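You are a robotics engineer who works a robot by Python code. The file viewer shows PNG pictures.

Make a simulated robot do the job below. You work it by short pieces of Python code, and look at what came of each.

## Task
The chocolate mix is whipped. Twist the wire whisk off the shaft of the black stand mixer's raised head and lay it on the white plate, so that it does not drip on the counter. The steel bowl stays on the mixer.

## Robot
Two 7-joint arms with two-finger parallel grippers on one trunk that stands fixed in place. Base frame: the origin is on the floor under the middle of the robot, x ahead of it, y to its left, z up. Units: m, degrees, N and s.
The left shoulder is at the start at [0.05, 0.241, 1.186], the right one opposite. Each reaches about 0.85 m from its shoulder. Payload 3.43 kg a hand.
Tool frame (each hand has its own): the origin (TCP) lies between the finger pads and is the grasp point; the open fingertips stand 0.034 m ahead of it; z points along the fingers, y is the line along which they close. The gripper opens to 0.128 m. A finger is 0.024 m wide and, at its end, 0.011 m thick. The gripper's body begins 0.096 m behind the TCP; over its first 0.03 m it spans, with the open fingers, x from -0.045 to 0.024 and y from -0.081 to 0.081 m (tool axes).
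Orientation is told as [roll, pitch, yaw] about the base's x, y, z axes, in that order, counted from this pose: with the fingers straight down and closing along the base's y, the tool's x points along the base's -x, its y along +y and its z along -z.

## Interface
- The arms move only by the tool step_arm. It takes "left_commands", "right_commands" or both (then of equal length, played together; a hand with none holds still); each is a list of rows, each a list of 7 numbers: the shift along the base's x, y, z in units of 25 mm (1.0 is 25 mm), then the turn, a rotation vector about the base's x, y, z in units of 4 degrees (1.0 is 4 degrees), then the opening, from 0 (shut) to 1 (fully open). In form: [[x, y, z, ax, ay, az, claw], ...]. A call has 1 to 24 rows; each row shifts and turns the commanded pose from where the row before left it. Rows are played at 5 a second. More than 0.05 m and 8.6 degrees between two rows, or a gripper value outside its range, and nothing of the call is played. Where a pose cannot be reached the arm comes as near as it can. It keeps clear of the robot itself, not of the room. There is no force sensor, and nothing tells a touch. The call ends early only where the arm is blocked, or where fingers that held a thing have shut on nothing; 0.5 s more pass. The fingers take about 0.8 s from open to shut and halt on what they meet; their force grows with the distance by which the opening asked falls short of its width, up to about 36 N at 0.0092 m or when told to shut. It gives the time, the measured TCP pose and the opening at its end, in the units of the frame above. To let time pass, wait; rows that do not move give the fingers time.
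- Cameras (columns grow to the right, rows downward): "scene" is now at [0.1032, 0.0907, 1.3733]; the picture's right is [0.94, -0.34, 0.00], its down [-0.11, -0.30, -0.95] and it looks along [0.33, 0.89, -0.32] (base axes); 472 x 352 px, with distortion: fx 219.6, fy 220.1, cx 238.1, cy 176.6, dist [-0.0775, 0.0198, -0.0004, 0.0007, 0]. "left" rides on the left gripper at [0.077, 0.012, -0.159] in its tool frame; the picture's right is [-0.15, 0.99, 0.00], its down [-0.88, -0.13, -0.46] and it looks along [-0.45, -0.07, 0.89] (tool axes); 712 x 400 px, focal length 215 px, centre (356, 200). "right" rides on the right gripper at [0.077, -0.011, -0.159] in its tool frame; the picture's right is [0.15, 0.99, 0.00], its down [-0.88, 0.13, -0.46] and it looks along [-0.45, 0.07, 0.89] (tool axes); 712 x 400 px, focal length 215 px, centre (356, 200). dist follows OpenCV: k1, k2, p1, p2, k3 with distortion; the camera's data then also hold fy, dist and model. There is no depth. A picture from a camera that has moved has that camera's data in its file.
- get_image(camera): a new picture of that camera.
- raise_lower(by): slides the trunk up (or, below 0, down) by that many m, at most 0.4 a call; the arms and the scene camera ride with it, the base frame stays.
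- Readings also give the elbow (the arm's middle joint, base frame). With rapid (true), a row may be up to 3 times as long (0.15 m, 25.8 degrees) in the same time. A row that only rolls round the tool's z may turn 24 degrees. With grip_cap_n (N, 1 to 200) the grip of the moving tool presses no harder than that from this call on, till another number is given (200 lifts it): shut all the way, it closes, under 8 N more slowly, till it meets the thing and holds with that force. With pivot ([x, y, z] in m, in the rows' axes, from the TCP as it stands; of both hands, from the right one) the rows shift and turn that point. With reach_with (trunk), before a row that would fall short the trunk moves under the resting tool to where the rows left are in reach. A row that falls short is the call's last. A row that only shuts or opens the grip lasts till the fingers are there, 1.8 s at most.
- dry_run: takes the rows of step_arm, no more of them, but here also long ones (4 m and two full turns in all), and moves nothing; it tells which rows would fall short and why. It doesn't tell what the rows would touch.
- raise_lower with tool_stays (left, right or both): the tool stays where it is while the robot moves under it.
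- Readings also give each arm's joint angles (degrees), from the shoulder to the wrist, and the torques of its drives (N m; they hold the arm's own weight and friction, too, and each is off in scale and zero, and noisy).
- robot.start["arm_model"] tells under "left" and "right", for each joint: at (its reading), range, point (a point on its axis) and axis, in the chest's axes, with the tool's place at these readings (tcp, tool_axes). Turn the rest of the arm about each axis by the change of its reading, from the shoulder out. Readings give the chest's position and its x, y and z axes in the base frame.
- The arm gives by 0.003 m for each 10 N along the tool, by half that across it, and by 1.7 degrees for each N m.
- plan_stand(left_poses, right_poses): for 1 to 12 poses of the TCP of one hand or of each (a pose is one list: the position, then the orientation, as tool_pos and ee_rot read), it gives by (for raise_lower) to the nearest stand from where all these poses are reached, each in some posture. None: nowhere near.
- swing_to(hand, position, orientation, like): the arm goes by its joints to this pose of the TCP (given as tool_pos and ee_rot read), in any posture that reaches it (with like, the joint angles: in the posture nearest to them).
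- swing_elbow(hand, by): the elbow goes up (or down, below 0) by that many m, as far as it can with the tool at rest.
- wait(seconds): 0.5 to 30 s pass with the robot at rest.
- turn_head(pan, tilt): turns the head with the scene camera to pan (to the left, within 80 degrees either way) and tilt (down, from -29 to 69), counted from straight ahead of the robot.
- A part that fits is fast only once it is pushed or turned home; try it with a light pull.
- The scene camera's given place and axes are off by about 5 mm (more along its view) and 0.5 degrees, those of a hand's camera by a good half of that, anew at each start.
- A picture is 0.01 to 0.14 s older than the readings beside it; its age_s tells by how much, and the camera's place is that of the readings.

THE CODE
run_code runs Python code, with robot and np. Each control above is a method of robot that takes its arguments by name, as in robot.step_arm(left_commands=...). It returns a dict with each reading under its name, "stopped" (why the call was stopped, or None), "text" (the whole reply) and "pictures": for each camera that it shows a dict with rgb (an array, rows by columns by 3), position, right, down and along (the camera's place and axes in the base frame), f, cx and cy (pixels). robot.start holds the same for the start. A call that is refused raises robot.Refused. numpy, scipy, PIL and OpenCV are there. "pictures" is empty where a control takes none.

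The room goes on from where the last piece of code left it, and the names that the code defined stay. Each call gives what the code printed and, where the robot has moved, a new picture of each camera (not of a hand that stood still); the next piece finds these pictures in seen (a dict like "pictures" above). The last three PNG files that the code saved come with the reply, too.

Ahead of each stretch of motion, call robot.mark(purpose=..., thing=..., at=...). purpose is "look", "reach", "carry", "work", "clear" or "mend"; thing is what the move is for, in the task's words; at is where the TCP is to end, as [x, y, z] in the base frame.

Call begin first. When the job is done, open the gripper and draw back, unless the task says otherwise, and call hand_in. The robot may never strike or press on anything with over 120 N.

Request:
begin()

```text
The code runs in /workdir/runs/start0.
clock: 0.0
left_tool_pos: [0.2968, 0.3254, 1.3308]
left_ee_rot: [0.0, 0.0, 0.1]
left_width: 0.1278
left_joint angles: [3.1, 139.2, 33.3, 89.5, -34.4, 114.1, -153.2]
left_joint torques: [4.66, 5.97, 3.58, -4.5, 0.06, 0.05, 0.0]
left_elbow: [0.0538, 0.4372, 1.4294]
right_tool_pos: [0.3718, 0.0241, 1.3302]
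right_ee_rot: [0.0, 0.0, 0.1]
right_width: 0.1277
right_joint angles: [141.9, -2.1, -94.4, 52.8, 137.7, -114.5, 63.8]
right_joint torques: [10.83, 4.12, 3.11, -3.57, 0.06, 0.01, -0.04]
right_elbow: [0.2407, -0.2071, 1.4324]
trunk travel left (down, up): [-0.357, 0.044]
chest position: [-0.0003, 0.0, 1.1865]
chest axes: [[1.0, 0.0, 0.0], [0.0, 1.0, 0.0], [0.0, 0.0, 1.0]]
head pan, tilt: [69.9, 18.8]
at 0 s; pictures: scene, right, left
```

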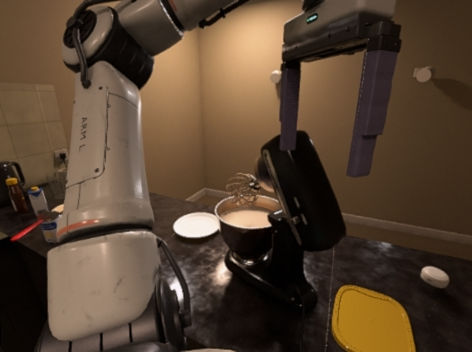

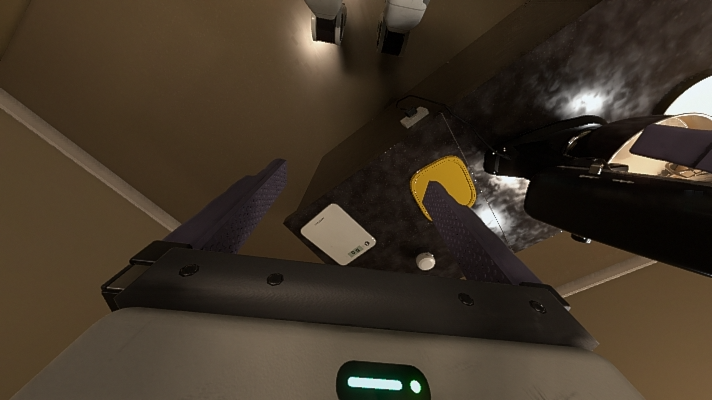

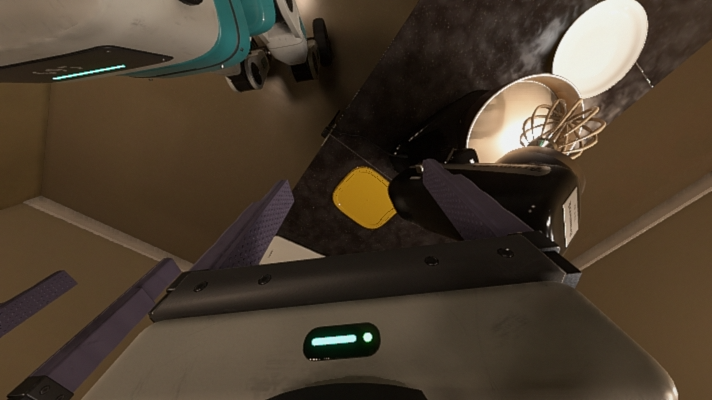

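```python
import numpy as np, cv2, json
from PIL import Image
s=robot.start
print(s.keys())
print(s['text'])
for k,p in s['pictures'].items():
    print(k,{a:b for a,b in p.items() if a!='rgb'})
print(s['arm_model'])
def crop(p,box,sc,name):
    im=Image.fromarray(np.asarray(p['rgb']).astype(np.uint8)).crop(box)
    im=im.resize((im.width*sc,im.height*sc),Image.BICUBIC); im.save(name)
crop(s['pictures']['scene'],(160,110,360,320),5,'a.png')
crop(s['pictures']['left'],(440,0,680,260),4,'b.png')
```

```text
dict_keys(['stopped', 'text', 'clock', 'left_tool_pos', 'left_ee_rot', 'left_width', 'left_joint angles', 'left_joint torques', 'left_elbow', 'right_tool_pos', 'right_ee_rot', 'right_width', 'right_joint angles', 'right_joint torques', 'right_elbow', 'trunk travel left (down, up)', 'chest position', 'chest axes', 'head pan, tilt', 'pictures', 'arm_model'])
clock: 0.0
left_tool_pos: [0.2968, 0.3254, 1.3308]
left_ee_rot: [0.0, 0.0, 0.1]
left_width: 0.1278
left_joint angles: [3.1, 139.2, 33.3, 89.5, -34.4, 114.1, -153.2]
left_joint torques: [4.66, 5.97, 3.58, -4.5, 0.06, 0.05, 0.0]
left_elbow: [0.0538, 0.4372, 1.4294]
right_tool_pos: [0.3718, 0.0241, 1.3302]
right_ee_rot: [0.0, 0.0, 0.1]
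right_width: 0.1277
right_joint angles: [141.9, -2.1, -94.4, 52.8, 137.7, -114.5, 63.8]
right_joint torques: [10.83, 4.12, 3.11, -3.57, 0.06, 0.01, -0.04]
right_elbow: [0.2407, -0.2071, 1.4324]
trunk travel left (down, up): [-0.357, 0.044]
chest position: [-0.0003, 0.0, 1.1865]
chest axes: [[1.0, 0.0, 0.0], [0.0, 1.0, 0.0], [0.0, 0.0, 1.0]]
head pan, tilt: [69.9, 18.8]
scene {'position': array([0.1032, 0.0907, 1.3733]), 'right': array([ 0.9391, -0.3435,  0.    ]), 'down': array([-0.111 , -0.3034, -0.9464]), 'along': array([ 0.3251,  0.8888, -0.3231]), 'f': 219.6, 'cx': 238.1, 'cy': 176.6, 'fy': 220.1, 'dist': array([-0.0775,  0.0198, -0.0004,  0.0007,  0.    ]), 'model': 'radial', 'age_s': 0.034}
right {'position': array([0.2961, 0.0128, 1.4895]), 'right': array([-1.468e-01,  9.892e-01, -3.000e-04]), 'down': array([0.8804, 0.1308, 0.4558]), 'along': array([ 0.4509,  0.0667, -0.8901]), 'f': 215.2, 'cx': 356.0, 'cy': 200.0, 'age_s': 0.031}
left {'position': array([0.2189, 0.3374, 1.4899]), 'right': array([ 1.453e-01,  9.894e-01, -9.000e-04]), 'down': array([ 0.8807, -0.129 ,  0.4556]), 'along': array([ 0.4507, -0.067 , -0.8901]), 'f': 215.2, 'cx': 356.0, 'cy': 200.0, 'age_s': 0.025}
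{'left': {'at': [3.09, 139.24, 33.29, 89.51, -34.35, 114.14, -153.2], 'range': [[-66.0, 170.0], [-23.0, 147.0], [-147.0, 147.0], [2.0, 144.0], [-164.0, 164.0], [-115.0, 115.0], [-172.0, 172.0]], 'point': [[0.05, 0.1767, 0.0], [0.05, 0.2411, 0.0], [0.0462, 0.3019, 0.0703], [0.0536, 0.4352, 0.2425], [0.1309, 0.409, 0.2969], [0.2972, 0.3253, 0.3804], [0.2972, 0.3253, 0.3254]], 'axis': [[0.0, -1.0, 0.0], [0.9985, 0.0, 0.0539], [0.0409, -0.6528, -0.7564], [0.5775, 0.6332, -0.5153], [-0.815, 0.4101, -0.4093], [0.4498, 0.8931, -0.0006], [-0.0001, 0.0007, 1.0]], 'slides': [False, False, False, False, False, False, False], 'tcp': [0.2972, 0.3251, 0.1444], 'tool_axes': [[-1.0, -0.0012, -0.0001], [-0.0012, 1.0, -0.0007], [0.0001, -0.0007, -1.0]]}, 'right': {'at': [141.93, -2.11, -94.37, 52.81, 137.66, -114.51, 63.77], 'range': [[-66.0, 170.0], [-23.0, 147.0], [-147.0, 147.0], [2.0, 144.0], [-164.0, 164.0], [-115.0, 115.0], [-172.0, 172.0]], 'point': [[0.05, -0.1768, 0.0], [0.05, -0.2412, 0.0], [0.1073, -0.2377, 0.0732], [0.2418, -0.2098, 0.2424], [0.2897, -0.1429, 0.2957], [0.3718, 0.0236, 0.3804], [0.3718, 0.0236, 0.3254]], 'axis': [[0.0, -1.0, 0.0], [0.7873, 0.0, -0.6166], [0.6162, 0.0369, 0.7868], [-0.7867, 0.0761, 0.6126], [0.4021, 0.8161, 0.4151], [0.897, -0.4421, 0.0002], [0.0003, 0.0002, -1.0]], 'slides': [False, False, False, False, False, False, False], 'tcp': [0.3718, 0.0236, 0.1444], 'tool_axes': [[-1.0, 0.0002, -0.0003], [0.0002, 1.0, 0.0002], [0.0003, 0.0002, -1.0]]}}
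at 0 s; pictures: a.png, b.png
```

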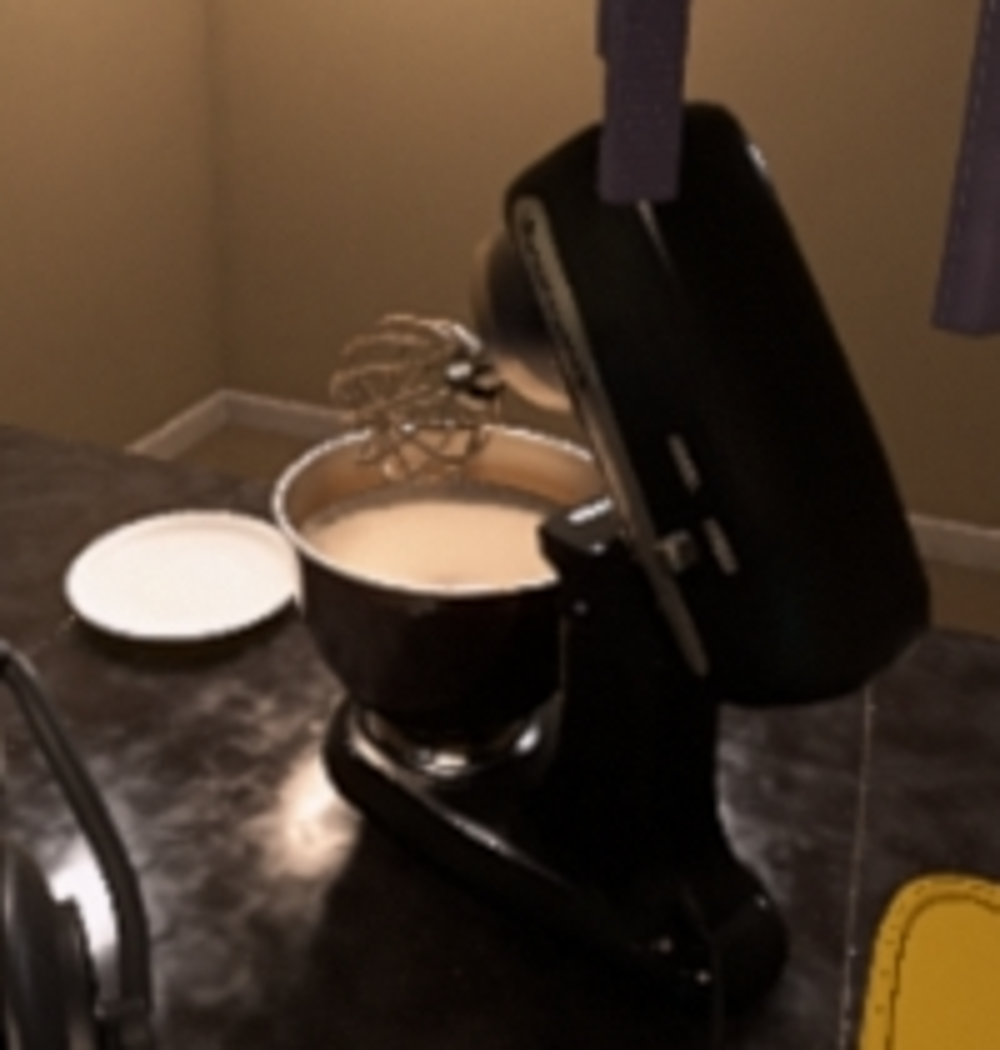

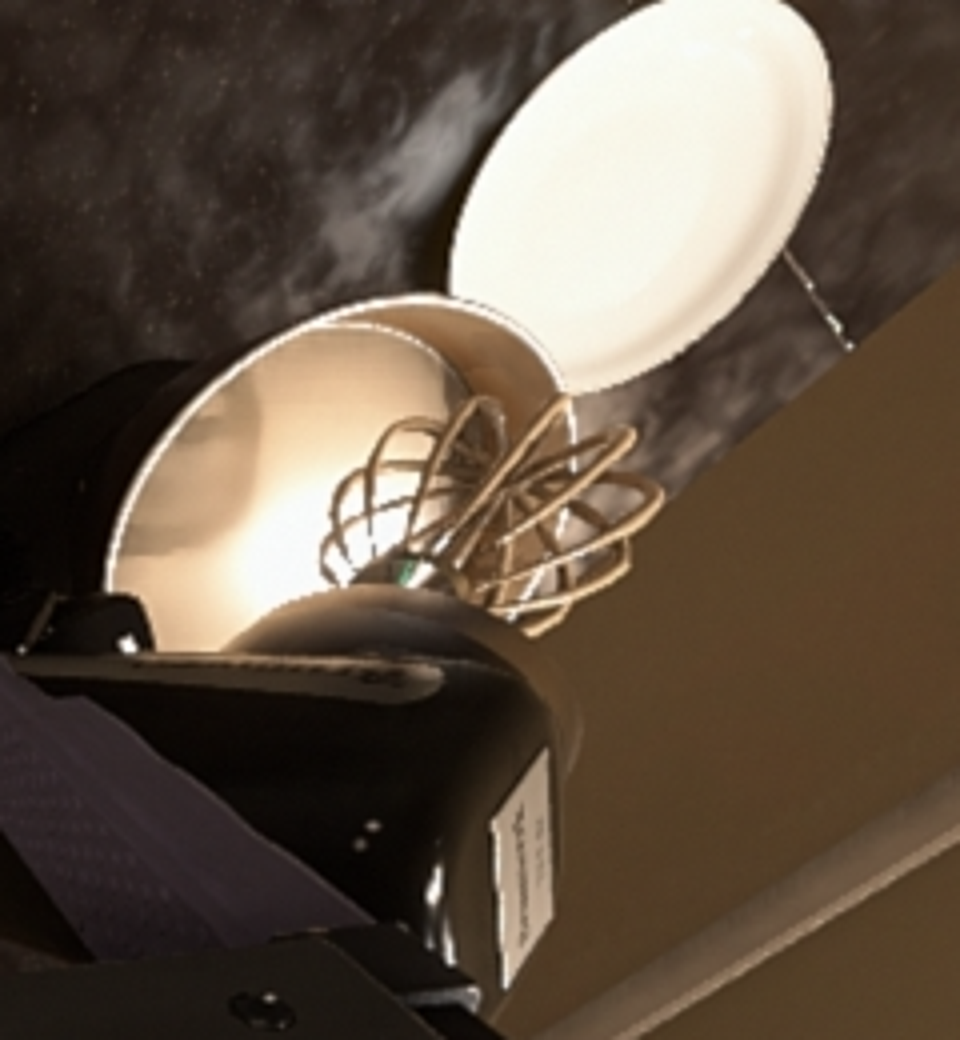

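```python
from scipy.optimize import least_squares
from scipy.spatial.transform import Rotation as Rot
def ray(p,u,v):
    f=p['f'];fy=p.get('fy',f)
    if 'dist' in p:
        K=np.array([[f,0,p['cx']],[0,fy,p['cy']],[0,0,1]])
        x,y=cv2.undistortPoints(np.array([[[u,v]]],float),K,np.array(p['dist'],float))[0,0]
    else: x,y=(u-p['cx'])/f,(v-p['cy'])/fy
    d=np.array(p['along'])+x*np.array(p['right'])+y*np.array(p['down'])
    return np.array(p['position']),d/np.linalg.norm(d)
def proj(p,X):
    X=np.atleast_2d(X)-np.array(p['position'])
    x=X@np.array(p['right']);y=X@np.array(p['down']);z=X@np.array(p['along'])
    x=x/z;y=y/z
    f=p['f'];fy=p.get('fy',f)
    if 'dist' in p:
        k1,k2,p1,p2,k3=p['dist'];r2=x*x+y*y;k=1+k1*r2+k2*r2*r2+k3*r2**3
        x,y=x*k+2*p1*x*y+p2*(r2+2*x*x),y*k+p1*(r2+2*y*y)+2*p2*x*y
    return np.c_[f*x+p['cx'],fy*y+p['cy']]
def tri(obs):
    A=np.zeros((3,3));b=np.zeros(3)
    for p,u,v in obs:
        o,d=ray(p,u,v);M=np.eye(3)-np.outer(d,d);A+=M;b+=M@o
    X=np.linalg.solve(A,b)
    return X,[np.round(proj(p,X)[0]-[u,v],1) for p,u,v in obs]
def onz(p,u,v,z):
    o,d=ray(p,u,v);return o+d*(z-o[2])/d[2]
S0=s['pictures']['scene'];L0=s['pictures']['left'];R0=s['pictures']['right']
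sa=lambda x,y:(160+x/5-.5,110+y/5-.5)
lb=lambda x,y:(440+x/4-.5,y/4-.5)
def fitc(obs,x0):
    def r(x):
        return [np.linalg.norm(onz(p,u,v,x[2])[:2]-x[:2])-x[3] for p,(u,v) in obs]
    o=least_squares(r,x0);return o.x,np.round(o.fun,3)
bowl=[(S0,sa(*q)) for q in [(276,500),(295,462),(340,436),(500,424),(560,441),(295,540),(350,575),(440,592),(520,588)]]+[(L0,lb(*q)) for q in [(110,580),(130,505),(190,420),(270,345),(350,305),(430,296),(500,320),(555,375),(575,440)]]
print(fitc(bowl,[.3,.6,1.05,.1]))
plate=[(S0,sa(*q)) for q in [(66,585),(90,540),(140,518),(200,511),(260,520),(85,618),(160,640),(240,629),(290,602)]]+[(L0,lb(*q)) for q in [(450,270),(470,190),(530,100),(600,35),(800,20),(832,100),(815,190),(760,280),(680,352),(600,390)]]
print(fitc(plate,[.2,.8,.9,.1]))
print('hub',tri([(S0,*sa(468,372)),(L0,*lb(410,575))]))
print('tip',tri([(S0,*sa(375,415)),(L0,*lb(505,490))]))
print('lid',tri([(S0,345,286),(L0,352,168)]))
for n in ['scene','left','right']:
    im=np.asarray(s['pictures'][n]['rgb']).astype(float)/255
    Image.fromarray((im**0.55*255).astype(np.uint8)).resize((im.shape[1]*2,im.shape[0]*2),Image.BICUBIC).save(n+'.png')
```

```text
(array([0.3487728 , 0.64584549, 1.06406619, 0.10949969]), array([ 0.002,  0.004,  0.006,  0.003, -0.002,  0.002,  0.004,  0.003,
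        0.001, -0.002, -0.002, -0.004, -0.001,  0.   , -0.001, -0.004,
       -0.005, -0.005]))
(array([0.21959899, 0.89589029, 0.89765871, 0.09927464]), array([ 0.003,  0.008,  0.007,  0.001, -0.003,  0.003,  0.004,  0.003,
        0.001, -0.001, -0.001, -0.005, -0.006, -0.008, -0.005, -0.002,
       -0.   , -0.   ,  0.001]))
hub (array([0.33255409, 0.60407027, 1.16091324]), [array([-0.7, -0. ]), array([-0.8,  1.2])])
tip (array([0.31325611, 0.6822809 , 1.10660139]), [array([1.7, 0.1]), array([ 2.3, -3.2])])
lid (array([0.36621155, 0.30196408, 1.07329229]), [array([-6.8,  0.2]), array([-2.5,  4.8])])
at 0 s; pictures: scene.png, left.png, right.png
```

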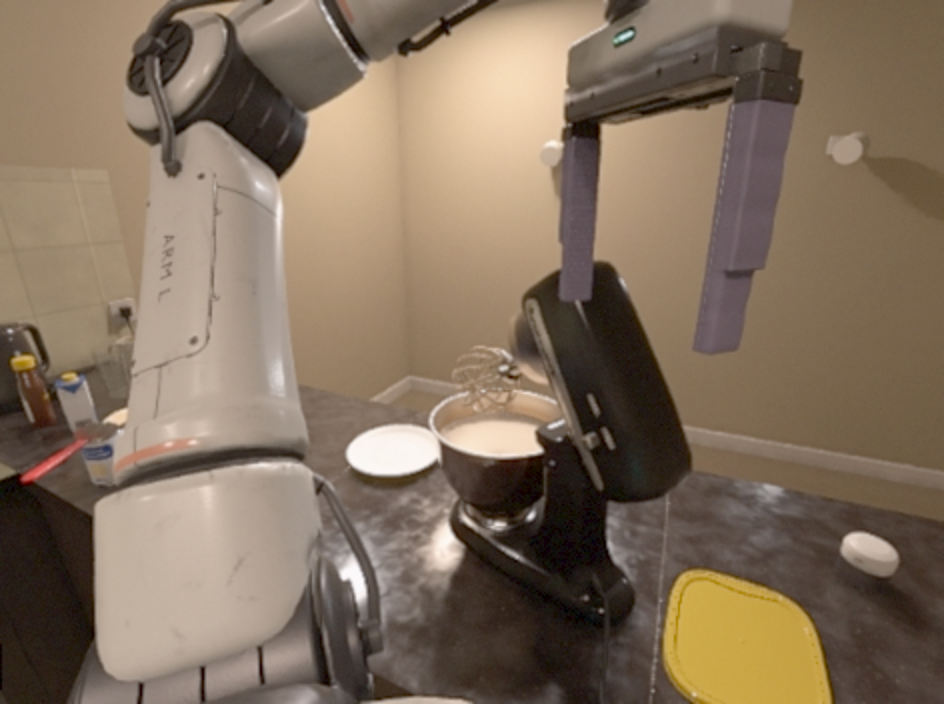

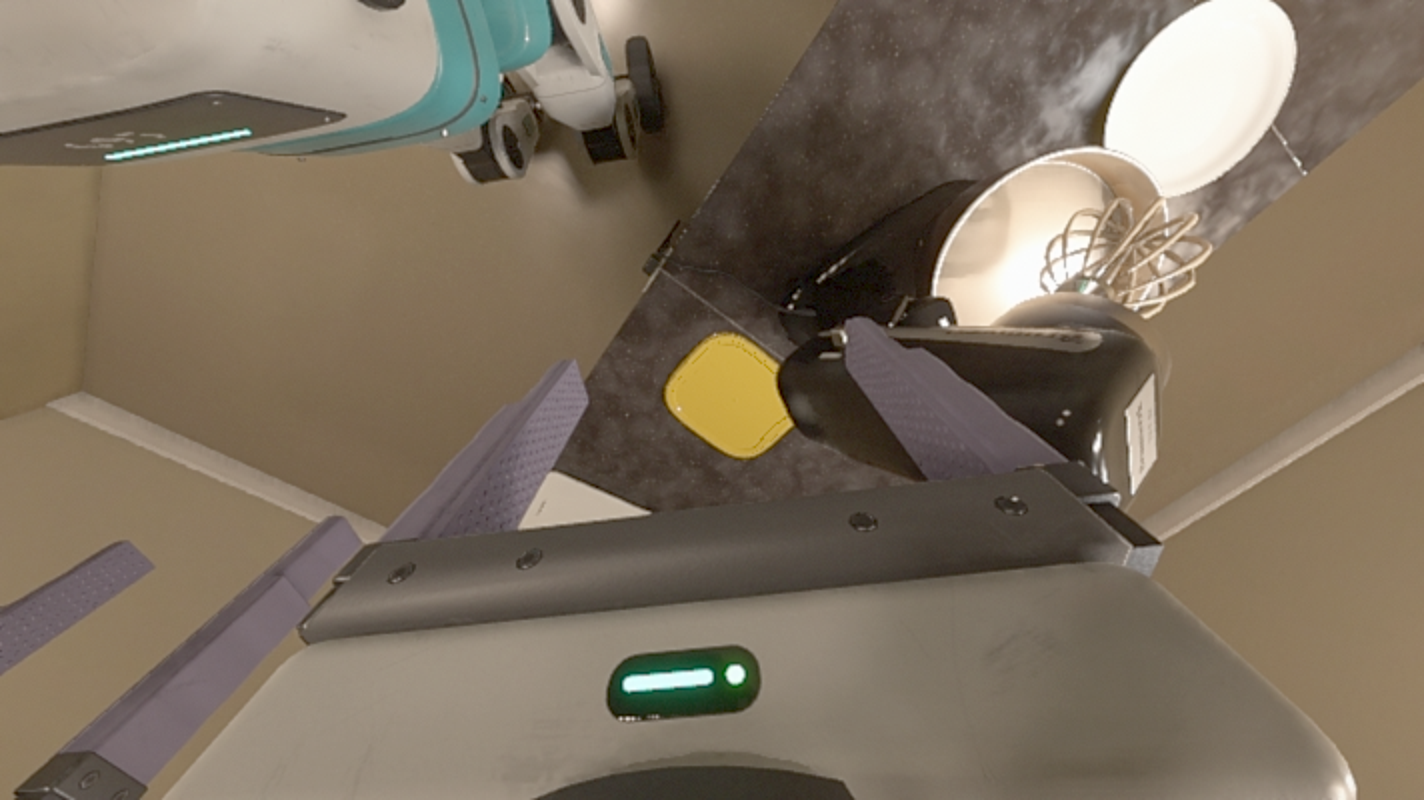

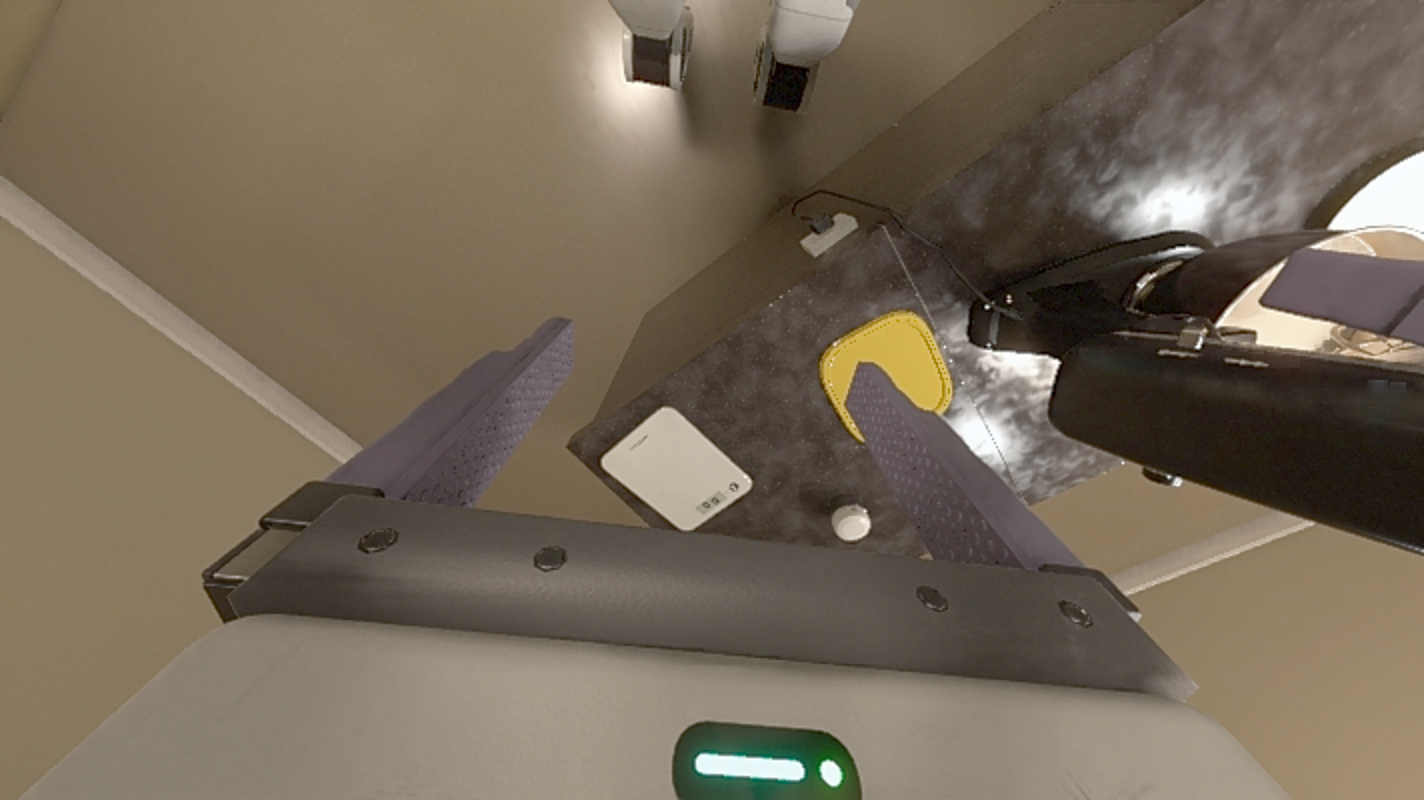

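```python
AM=s['arm_model']['left']
Q0=np.array(AM['at']);RNG=np.array(AM['range']);PT=np.array(AM['point']);AX=np.array(AM['axis'])
TA=np.array(AM['tool_axes']).T
def fk(q,chest=np.array([0,0,1.1865])):
    R=np.eye(3);t=np.zeros(3);pts=[]
    for i in range(7):
        pts.append(R@PT[i]+t+chest)
        Ri=Rot.from_rotvec(AX[i]/np.linalg.norm(AX[i])*np.radians(q[i]-Q0[i])).as_matrix()
        t=t+R@(PT[i]-Ri@PT[i]);R=R@Ri
    return R@np.array(AM['tcp'])+t+chest,R@TA,np.array(pts)
def ik(P,R,q0,w=1e-4,chest=np.array([0,0,1.1865])):
    def r(q):
        p,Rr,_=fk(q,chest)
        return np.r_[(p-P)*5,Rot.from_matrix(Rr@R.T).as_rotvec(),w*(q-q0)]
    o=least_squares(r,np.clip(q0,RNG[:,0]+1,RNG[:,1]-1),bounds=(RNG[:,0],RNG[:,1]))
    return o.x,np.linalg.norm(o.fun[:6])
RB=np.diag([-1.,1,-1])
def R_of(e): return Rot.from_euler('xyz',e,degrees=True).as_matrix()@RB
def e_of(R): return Rot.from_matrix(R@RB).as_euler('xyz',degrees=True)
unit=lambda v:np.array(v,float)/np.linalg.norm(v)
np.set_printoptions(precision=4,suppress=True,linewidth=150)
# mixer direction
print('lever',tri([(S0,*sa(678,550)),(R0,1193/2-.5,332/2-.5),(L0,835/2-.5,338/2-.5)]))
print('cord',tri([(S0,*sa(700,935)),(R0,1010/2,310/2)]))
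print('timer',tri([(S0,435,275),(R0,425.5,261)]))
print('lid',tri([(L0,365,197),(R0,443,188)]))
fw=unit([-.15,1,0]);up=np.array([0,0,1.]);sd=np.cross(up,fw)
tl=np.radians(57)
a=fw*np.sin(tl)-up*np.cos(tl); hf=fw*np.cos(tl)+up*np.sin(tl)
H=np.array([.335,.61,1.155])
def graspR(th,sg,a=a,sd=sd,hf=hf):
    z=-(sd*np.cos(np.radians(th))+hf*np.sin(np.radians(th)));x=a*sg
    return np.c_[x,np.cross(z,x),z]
rs=np.random.RandomState(0)
for sg in (1,-1):
    for th in (0,20,45,70,90,110):
        R=graspR(th,sg);P=H-R[:,2]*.02
        q,e=ik(P,R,Q0)
        q2,e2=ik(P,R,np.r_[Q0[:6],20])
        print(sg,th,e_of(R).round(0),q.round(0),round(e,3),'|',q2.round(0),round(e2,3),fk(q2)[2][3].round(2))
crop(L0,(550,180,595,255),14,'a.png')
Image.open('a.png').rotate(-90,expand=True).save('a.png')
```

```text
lever (array([0.3484, 0.4208, 1.1467]), [array([ 0.1, -0.3]), array([-0.5,  0.1]), array([ 0.1, -0.4])])
cord (array([0.3922, 0.4307, 0.9131]), [array([-0.7, -1.9]), array([-1.9, -0.5])])
timer (array([0.786 , 0.332 , 0.9198]), [array([0.5, 0.7]), array([0.6, 0.3])])
lid (array([0.5254, 0.3212, 0.8739]), [array([0.1, 0.3]), array([-0. , -0.3])])
1 0 [ 90. -33. -81.] [  89.  143.  -96.  121. -159.  -15. -172.] 0.0 | [ 95. 144. -97. 121.  -0.  14.  27.] 0.0 [-0.19  0.44  1.16]
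1 20 [ 70. -33. -81.] [  41.  144.  -79.  110. -138.  -41. -172.] 0.0 | [ 58. 141. -79. 110.  17.  34.  28.] 0.0 [-0.14  0.45  1.31]
1 45 [ 45. -33. -81.] [ -66.   44.   65.  115. -164.  -13. -172.] 0.961 | [ 36. 136. -63.  89.   2.  60.  48.] 0.0 [-0.07  0.47  1.36]
1 70 [ 20. -33. -81.] [  -7.   77.   67.  117.  -83.  115. -172.] 1.297 | [ 20. 120. -34.  62. -22.  92.  65.] 0.0 [0.02 0.52 1.33]
1 90 [  0. -33. -81.] [   1.   76.   57.  104.  -69.  115. -172.] 1.403 | [-27. 127. -27.  33.  -1. 115.  50.] 0.016 [0.15 0.49 1.34]
1 110 [-20. -33. -81.] [  10.   72.   47.   89.  -52.  115. -172.] 1.491 | [-35. 136. -34.  38.  -0. 115.  43.] 0.227 [0.19 0.47 1.35]
-1 0 [-90.  33.  99.] [  -1.   26.   83.  121. -100.   79.  -89.] 0.0 | [121. 147. -99. 121. -65.  27. -97.] 0.0 [-0.16  0.43  1.05]
-1 20 [-70.  33.  99.] [  60.  141.  -80.  110.   13.   33. -149.] 0.0 | [ 100.  136.  -84.  110.  -48.   43. -101.] 0.0 [-0.16  0.47  1.15]
-1 45 [-45.  33.  99.] [  38.  135.  -63.   89.    0.   60. -130.] 0.0 | [  70.  124.  -63.   89.  -36.   68. -104.] 0.0 [-0.1   0.51  1.25]
-1 70 [-20.  33.  99.] [  21.  119.  -34.   62.  -24.   93. -114.] 0.0 | [  40.  106.  -26.   62.  -47.  102. -102.] 0.0 [0.01 0.54 1.26]
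-1 90 [-0. 33. 99.] [ -27.  127.  -27.   33.   -1.  115. -130.] 0.016 | [ -27.  126.  -26.   33.   -2.  115. -130.] 0.016 [0.15 0.5  1.34]
-1 110 [20. 33. 99.] [ -35.  136.  -34.   38.   -0.  115. -137.] 0.227 | [ -35.  136.  -34.   38.   -0.  115. -137.] 0.227 [0.19 0.47 1.35]
at 0 s; pictures: a.png
```

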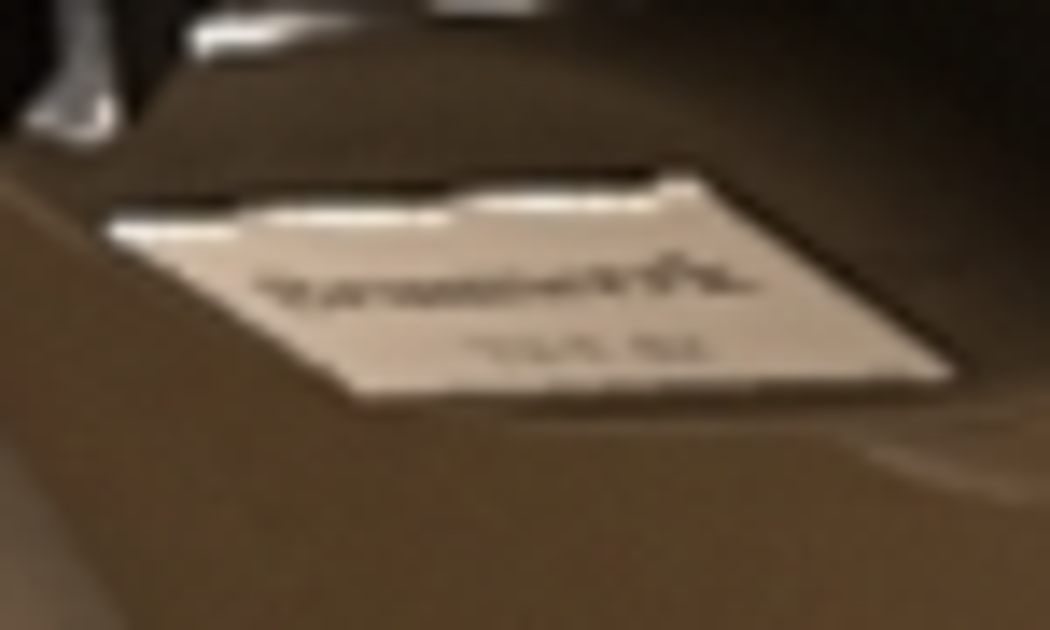

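```python
fw=unit([-.22,1,0]);sd=np.cross(up,fw)
a=fw*np.sin(tl)-up*np.cos(tl); hf=fw*np.cos(tl)+up*np.sin(tl)
BC=np.array([.349,.646,1.064])
def onpl(p,u,v,P,n):
    o,d=ray(p,u,v);return o+d*((P-o)@n)/(d@n)
print('label',onpl(L0,*lb(523,868),BC,sd),'top',onpl(S0,*sa(700,103),BC,sd),'rear',onpl(S0,*sa(830,690),BC,sd), onpl(S0,*sa(510,190),BC,sd))
from scipy.interpolate import CubicSpline, PchipInterpolator
from scipy.spatial.transform import Slerp
cur={'P':np.array(s['left_tool_pos']),'R':R_of(s['left_ee_rot']),'g':1.0}
def rows_from(Ps,Rs,gs):
    rows=[];P=cur['P'];R=cur['R']
    for p,r,g in zip(Ps,Rs,gs):
        rows.append([*((p-P)/.025),*(np.degrees(Rot.from_matrix(r@R.T).as_rotvec())/4),float(g)]);P=p;R=r
    return [[float(x) for x in r] for r in rows]
def ease(n,k=.2):
    t=(np.arange(n)+.5)/n;v=np.minimum(1,np.minimum(t,1-t)/k);return np.cumsum(v)/v.sum()
def bez(C,t):
    C=[np.array(c,float) for c in C]
    while len(C)>1:C=[(1-t)*C[i]+t*C[i+1] for i in range(len(C)-1)]
    return C[0]
def path(P,R,g,n,ctrl=[],k=.2):
    ts=np.clip(ease(n,k),0,1);sl=Slerp([0,1],Rot.from_matrix([cur['R'],R]))
    return [bez([cur['P'],*ctrl,P],t) for t in ts],[sl(t).as_matrix() for t in ts],[cur['g']+(g-cur['g'])*t for t in ts]
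def play(pl,**kw):
    global last
    r=robot.step_arm(left_commands=rows_from(*pl),**kw);last=r
    if r['stopped'] is None: cur.update(P=pl[0][-1],R=pl[1][-1],g=pl[2][-1])
    else: cur.update(P=np.array(r['left_tool_pos']),R=R_of(r['left_ee_rot']),g=pl[2][-1])
    print('stopped',r['stopped']);print('\n'.join(l for l in r['text'].split('\n') if not l.startswith(('right','chest axes','head'))))
    print('err mm',((np.array(r['left_tool_pos'])-pl[0][-1])*1000).round(1),'deg',np.degrees(Rot.from_matrix(R_of(r['left_ee_rot'])@pl[1][-1].T).as_rotvec()).round(2))
    return r
Rp=graspR(35,-1,a,sd,hf);Pp=H+a*.02-Rp[:,2]*.125
print(Pp,e_of(Rp))
pl=path(Pp,Rp,.6,24,[[.19,.42,1.38],[.14,.62,1.31]],k=.15)
q=Q0.copy()
for p,r in zip(pl[0],pl[1]):
    q,e=ik(p,r,q);print(p.round(3),q.round(0),round(e,3),fk(q)[2][5].round(2))
rows=rows_from(*pl);print(np.abs(np.array(rows)).max(0))
print(robot.dry_run(left_commands=rows)['text'])
```

```text
label [0.371  0.5458 1.2934] top [0.3847 0.4837 1.3176] rear [0.4064 0.385  1.0861] [0.3577 0.6067 1.259 ]
[0.223  0.6425 1.2042] [-55.      33.     102.4074]
[0.295 0.327 1.332] [   4.  139.   33.   90.  -34.  114. -153.] 0.0 [0.29 0.33 1.57]
[0.288 0.333 1.335] [   6.  137.   32.   90.  -34.  115. -151.] 0.0 [0.29 0.34 1.57]
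[0.278 0.344 1.339] [  10.  136.   28.   90.  -33.  115. -149.] 0.0 [0.27 0.36 1.57]
[0.264 0.36  1.343] [  15.  135.   22.   89.  -31.  115. -148.] 0.0 [0.25 0.39 1.58]
[0.251 0.377 1.346] [  21.  135.   16.   89.  -30.  115. -146.] 0.0 [0.23 0.42 1.58]
[0.239 0.395 1.347] [  27.  134.   10.   88.  -30.  115. -144.] 0.0 [0.21 0.45 1.57]
[0.227 0.414 1.347] [  32.  133.    4.   87.  -30.  115. -143.] 0.0 [0.18 0.47 1.57]
[0.217 0.433 1.345] [  37.  133.   -1.   86.  -30.  115. -141.] 0.0 [0.16 0.5  1.56]
[0.208 0.453 1.342] [  42.  132.   -6.   85.  -31.  115. -139.] 0.0 [0.14 0.53 1.56]
[0.2   0.472 1.338] [  47.  131.  -11.   84.  -32.  115. -136.] 0.0 [0.12 0.55 1.54]
[0.194 0.492 1.332] [  51.  130.  -16.   82.  -33.  114. -135.] 0.0 [0.1  0.58 1.53]
[0.189 0.511 1.326] [  55.  130.  -21.   81.  -34.  113. -133.] 0.0 [0.09 0.6  1.52]
[0.185 0.53  1.318] [  59.  130.  -25.   80.  -34.  111. -131.] 0.0 [0.07 0.62 1.5 ]
[0.182 0.548 1.309] [  62.  131.  -30.   79.  -35.  109. -129.] 0.0 [0.06 0.64 1.49]
[0.181 0.565 1.299] [  66.  131.  -35.   78.  -35.  106. -127.] 0.0 [0.04 0.65 1.47]
[0.182 0.581 1.289] [  69.  132.  -40.   78.  -35.  103. -125.] 0.0 [0.03 0.66 1.45]
[0.184 0.595 1.277] [  72.  133.  -44.   79.  -35.   99. -123.] 0.0 [0.02 0.67 1.43]
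[0.188 0.608 1.264] [  74.  134.  -49.   80.  -35.   95. -120.] 0.0 [0.02 0.68 1.41]
[0.193 0.62  1.251] [  77.  135.  -53.   82.  -35.   90. -117.] 0.0 [0.01 0.68 1.39]
[0.201 0.629 1.237] [  79.  136.  -58.   84.  -35.   85. -114.] 0.0 [0.01 0.68 1.37]
[0.209 0.636 1.223] [  81.  137.  -62.   87.  -35.   78. -111.] 0.0 [0.01 0.68 1.35]
[0.217 0.64  1.213] [  82.  138.  -65.   90.  -35.   74. -108.] 0.0 [0.02 0.68 1.33]
[0.221 0.642 1.206] [  83.  139.  -66.   91.  -35.   71. -106.] 0.0 [0.02 0.67 1.32]
[0.223 0.643 1.204] [  83.  139.  -67.   92.  -35.   70. -106.] 0.0 [0.02 0.67 1.32]
[0.5512 0.7854 0.5654 0.8274 0.3278 1.3009 0.9973]
every row is in reach
at 0 s; pictures: scene
```

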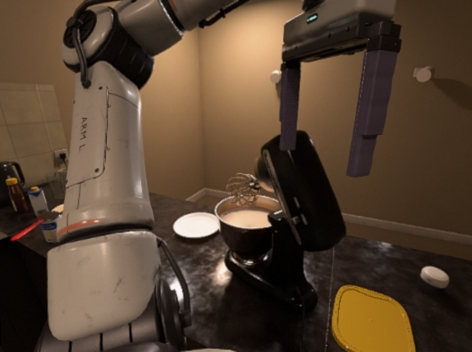

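```python
robot.mark(purpose="reach",thing="wire whisk",at=[float(x) for x in Pp])
r=play(pl)
print(r['pictures'].keys())
L1=robot.get_image(camera='left')['pictures']['left'];S1=robot.get_image(camera='scene')['pictures']['scene']
print(proj(L1,H))
u,v=proj(L1,H)[0].astype(int)
crop(L1,(u-110,v-130,u+110,v+70),5,'a.png');print(u-110,v-130)
```

```text
stopped None
clock: 5.3
left_tool_pos: [0.2238, 0.643, 1.2047]
left_ee_rot: [-55.0, 32.7, 102.3]
left_width: 0.0779
left_joint angles: [85.6, 137.9, -66.3, 91.9, -38.1, 71.2, -104.1]
left_joint torques: [-3.89, 1.74, 6.66, -0.75, 0.7, -0.68, -0.03]
left_elbow: [-0.1668, 0.4635, 1.2119]
left joints allow a turn about the tool's z of: [80.0, -300.0]
trunk travel left (down, up): [-0.357, 0.044]
chest position: [-0.0002, 0.0, 1.1869]
err mm [0.8 0.5 0.5] deg [ 0.29  0.06 -0.11]
dict_keys([])
[[353.5782 139.9682]]
243 9
at 5 s; pictures: scene, left, a.png
```

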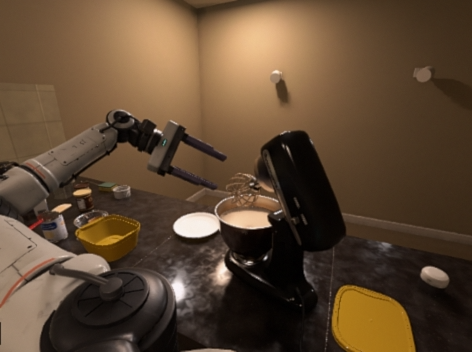

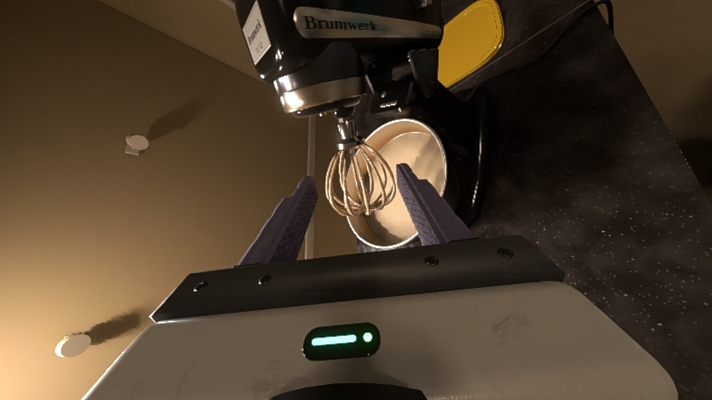

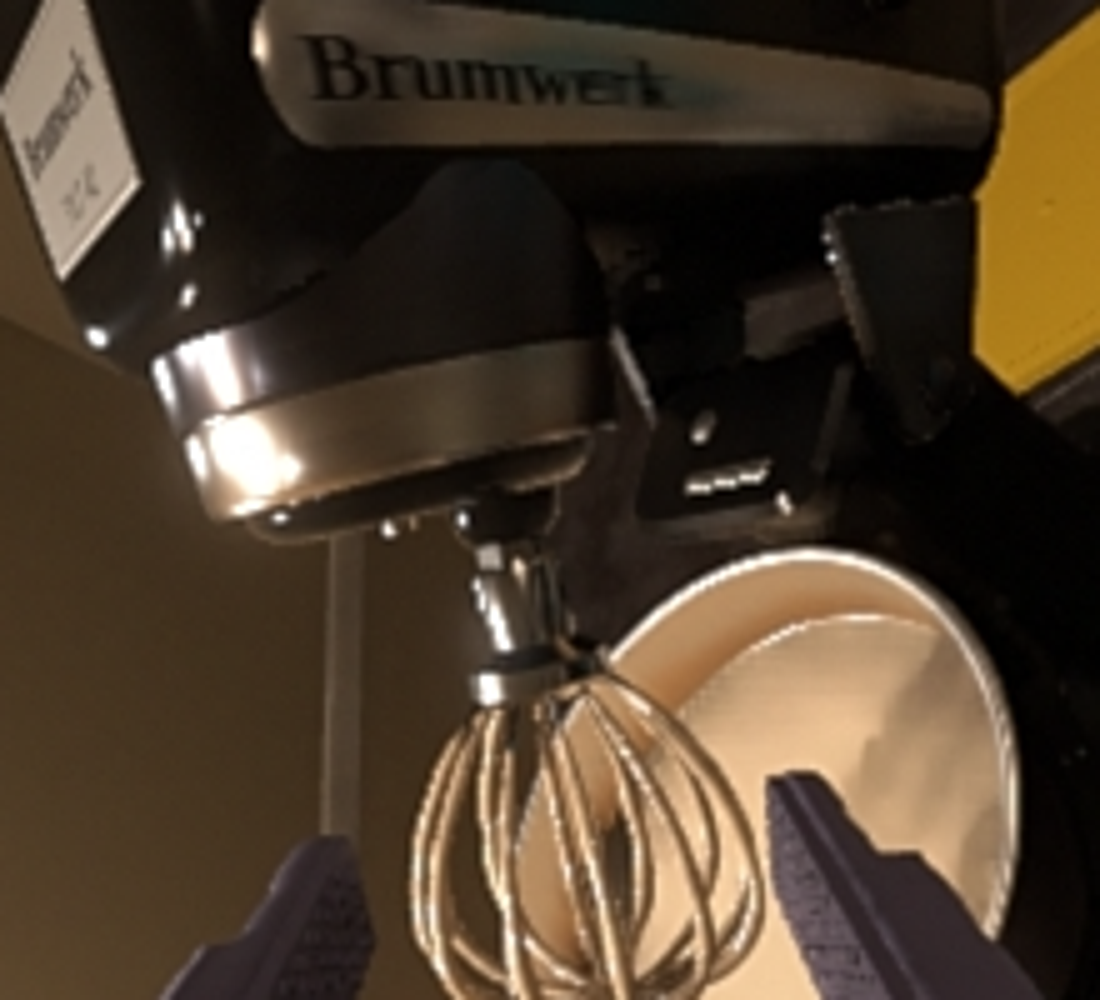

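```python
def avg(cam,n=6):
    ps=[robot.get_image(camera=cam)['pictures'][cam] for i in range(n)]
    p=dict(ps[-1]);p['rgb']=np.mean([np.asarray(q['rgb'],float) for q in ps],0);return p
def cropg(p,box,sc,name,g=.6,curves=[]):
    im=np.asarray(p['rgb'],np.float32)[box[1]:box[3],box[0]:box[2]]/255
    im=cv2.resize(im,None,fx=sc,fy=sc,interpolation=cv2.INTER_CUBIC)
    im=(np.clip(im,0,1)**g*255).astype(np.uint8).copy()
    for c in curves:
        uv=(proj(p,c)+.5-box[:2])*sc
        if len(uv)==1: cv2.circle(im,tuple(int(x) for x in uv[0]),4,(255,0,0),-1)
        else: cv2.polylines(im,[uv.astype(np.int32)],False,(0,255,0),1,cv2.LINE_AA)
    Image.fromarray(im).save(name)
L1=avg('left');S1=avg('scene')
cropg(L1,(320,98,376,162),16,'a.png')
cropg(L1,(300,90,420,230),8,'b.png')
cropg(S1,(218,148,288,212),14,'c.png')
```

```text
at 5 s; pictures: a.png, b.png, c.png
```

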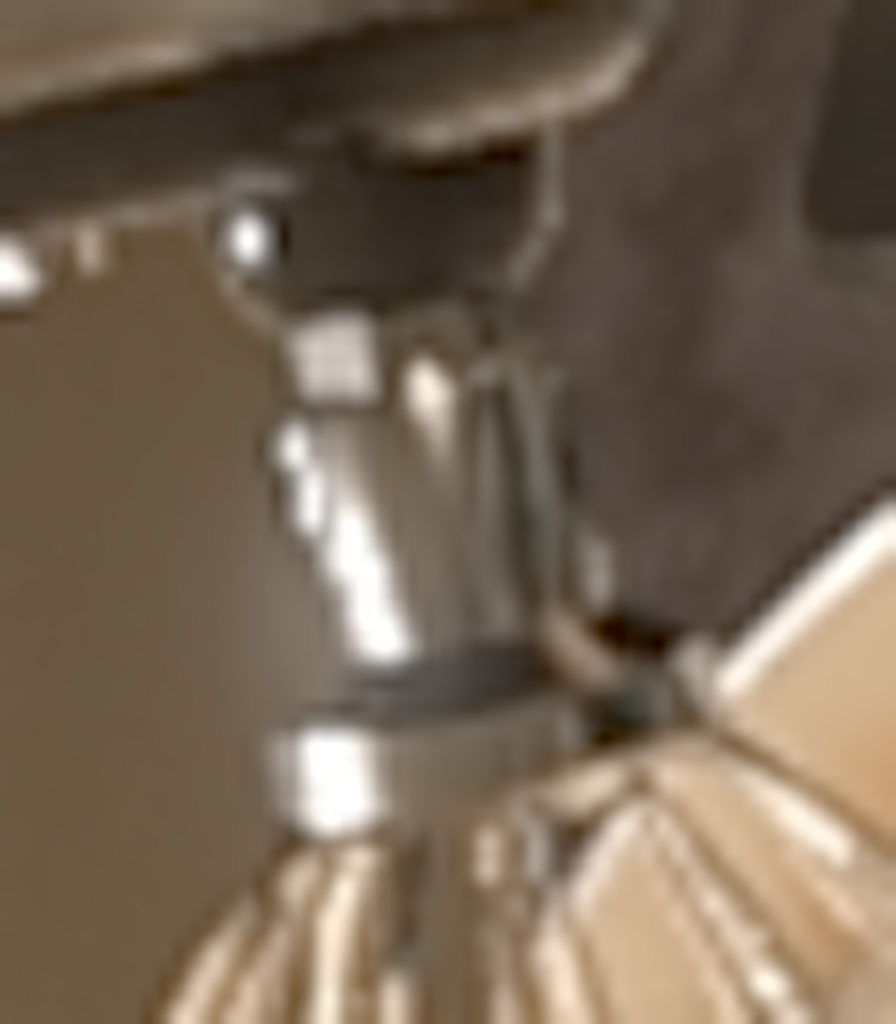

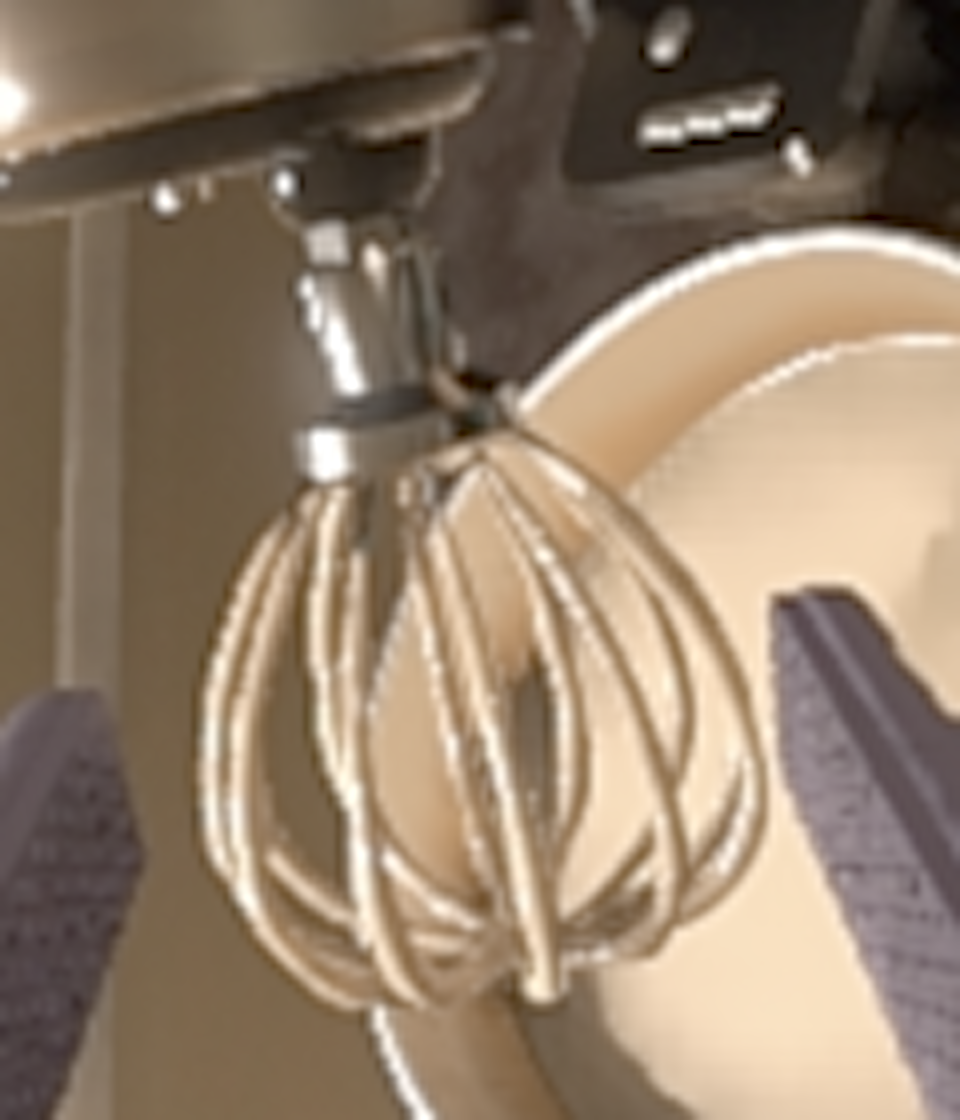

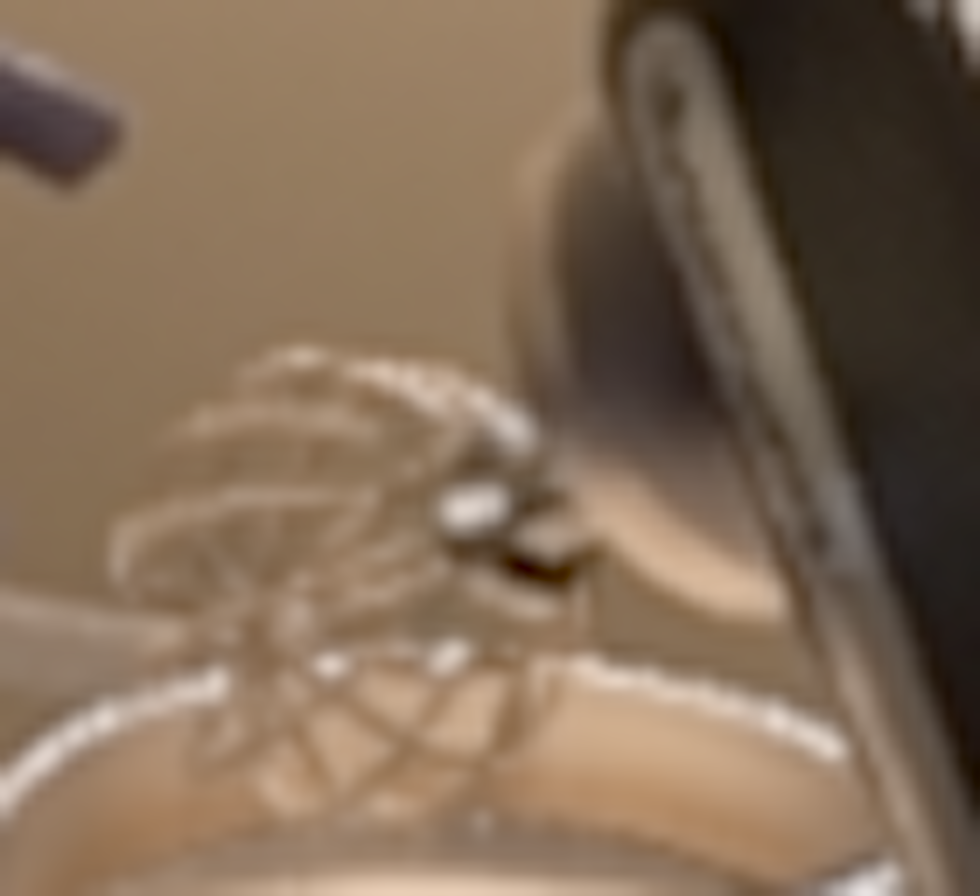

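```python
b8=lambda x,y:(300+x/8-.5,90+y/8-.5)
c14=lambda x,y:(218+x/14-.5,148+y/14-.5)
D,e=tri([(L1,*b8(410,425)),(S1,*c14(510,525))]);print(D,e)
T,e=tri([(L1,*b8(485,945)),(S1,*c14(270,630)),(L0,*lb(505,492))]);print(T,e)
d=unit(T-D);print(d,np.linalg.norm(T-D),np.degrees(np.arccos(-d[2])),np.degrees(np.arctan2(d[1],d[0])))
cropg(L1,(230,0,450,130),6,'a.png')
cropg(L0,(480,85,620,255),7,'b.png')
cropg(L1,(335,105,505,260),6,'c.png')
```

```text
[0.3423 0.6151 1.1527] [array([-0.1, -0. ]), array([-0.,  0.])]
[0.3209 0.6935 1.1003] [array([ 2.2, -1.3]), array([0.5, 0.5]), array([ 4.6, -0.4])]
[-0.2209  0.8108 -0.542 ] 0.09664885425390819 57.17710941197469 105.23726645269613
at 5 s; pictures: a.png, b.png, c.png
```

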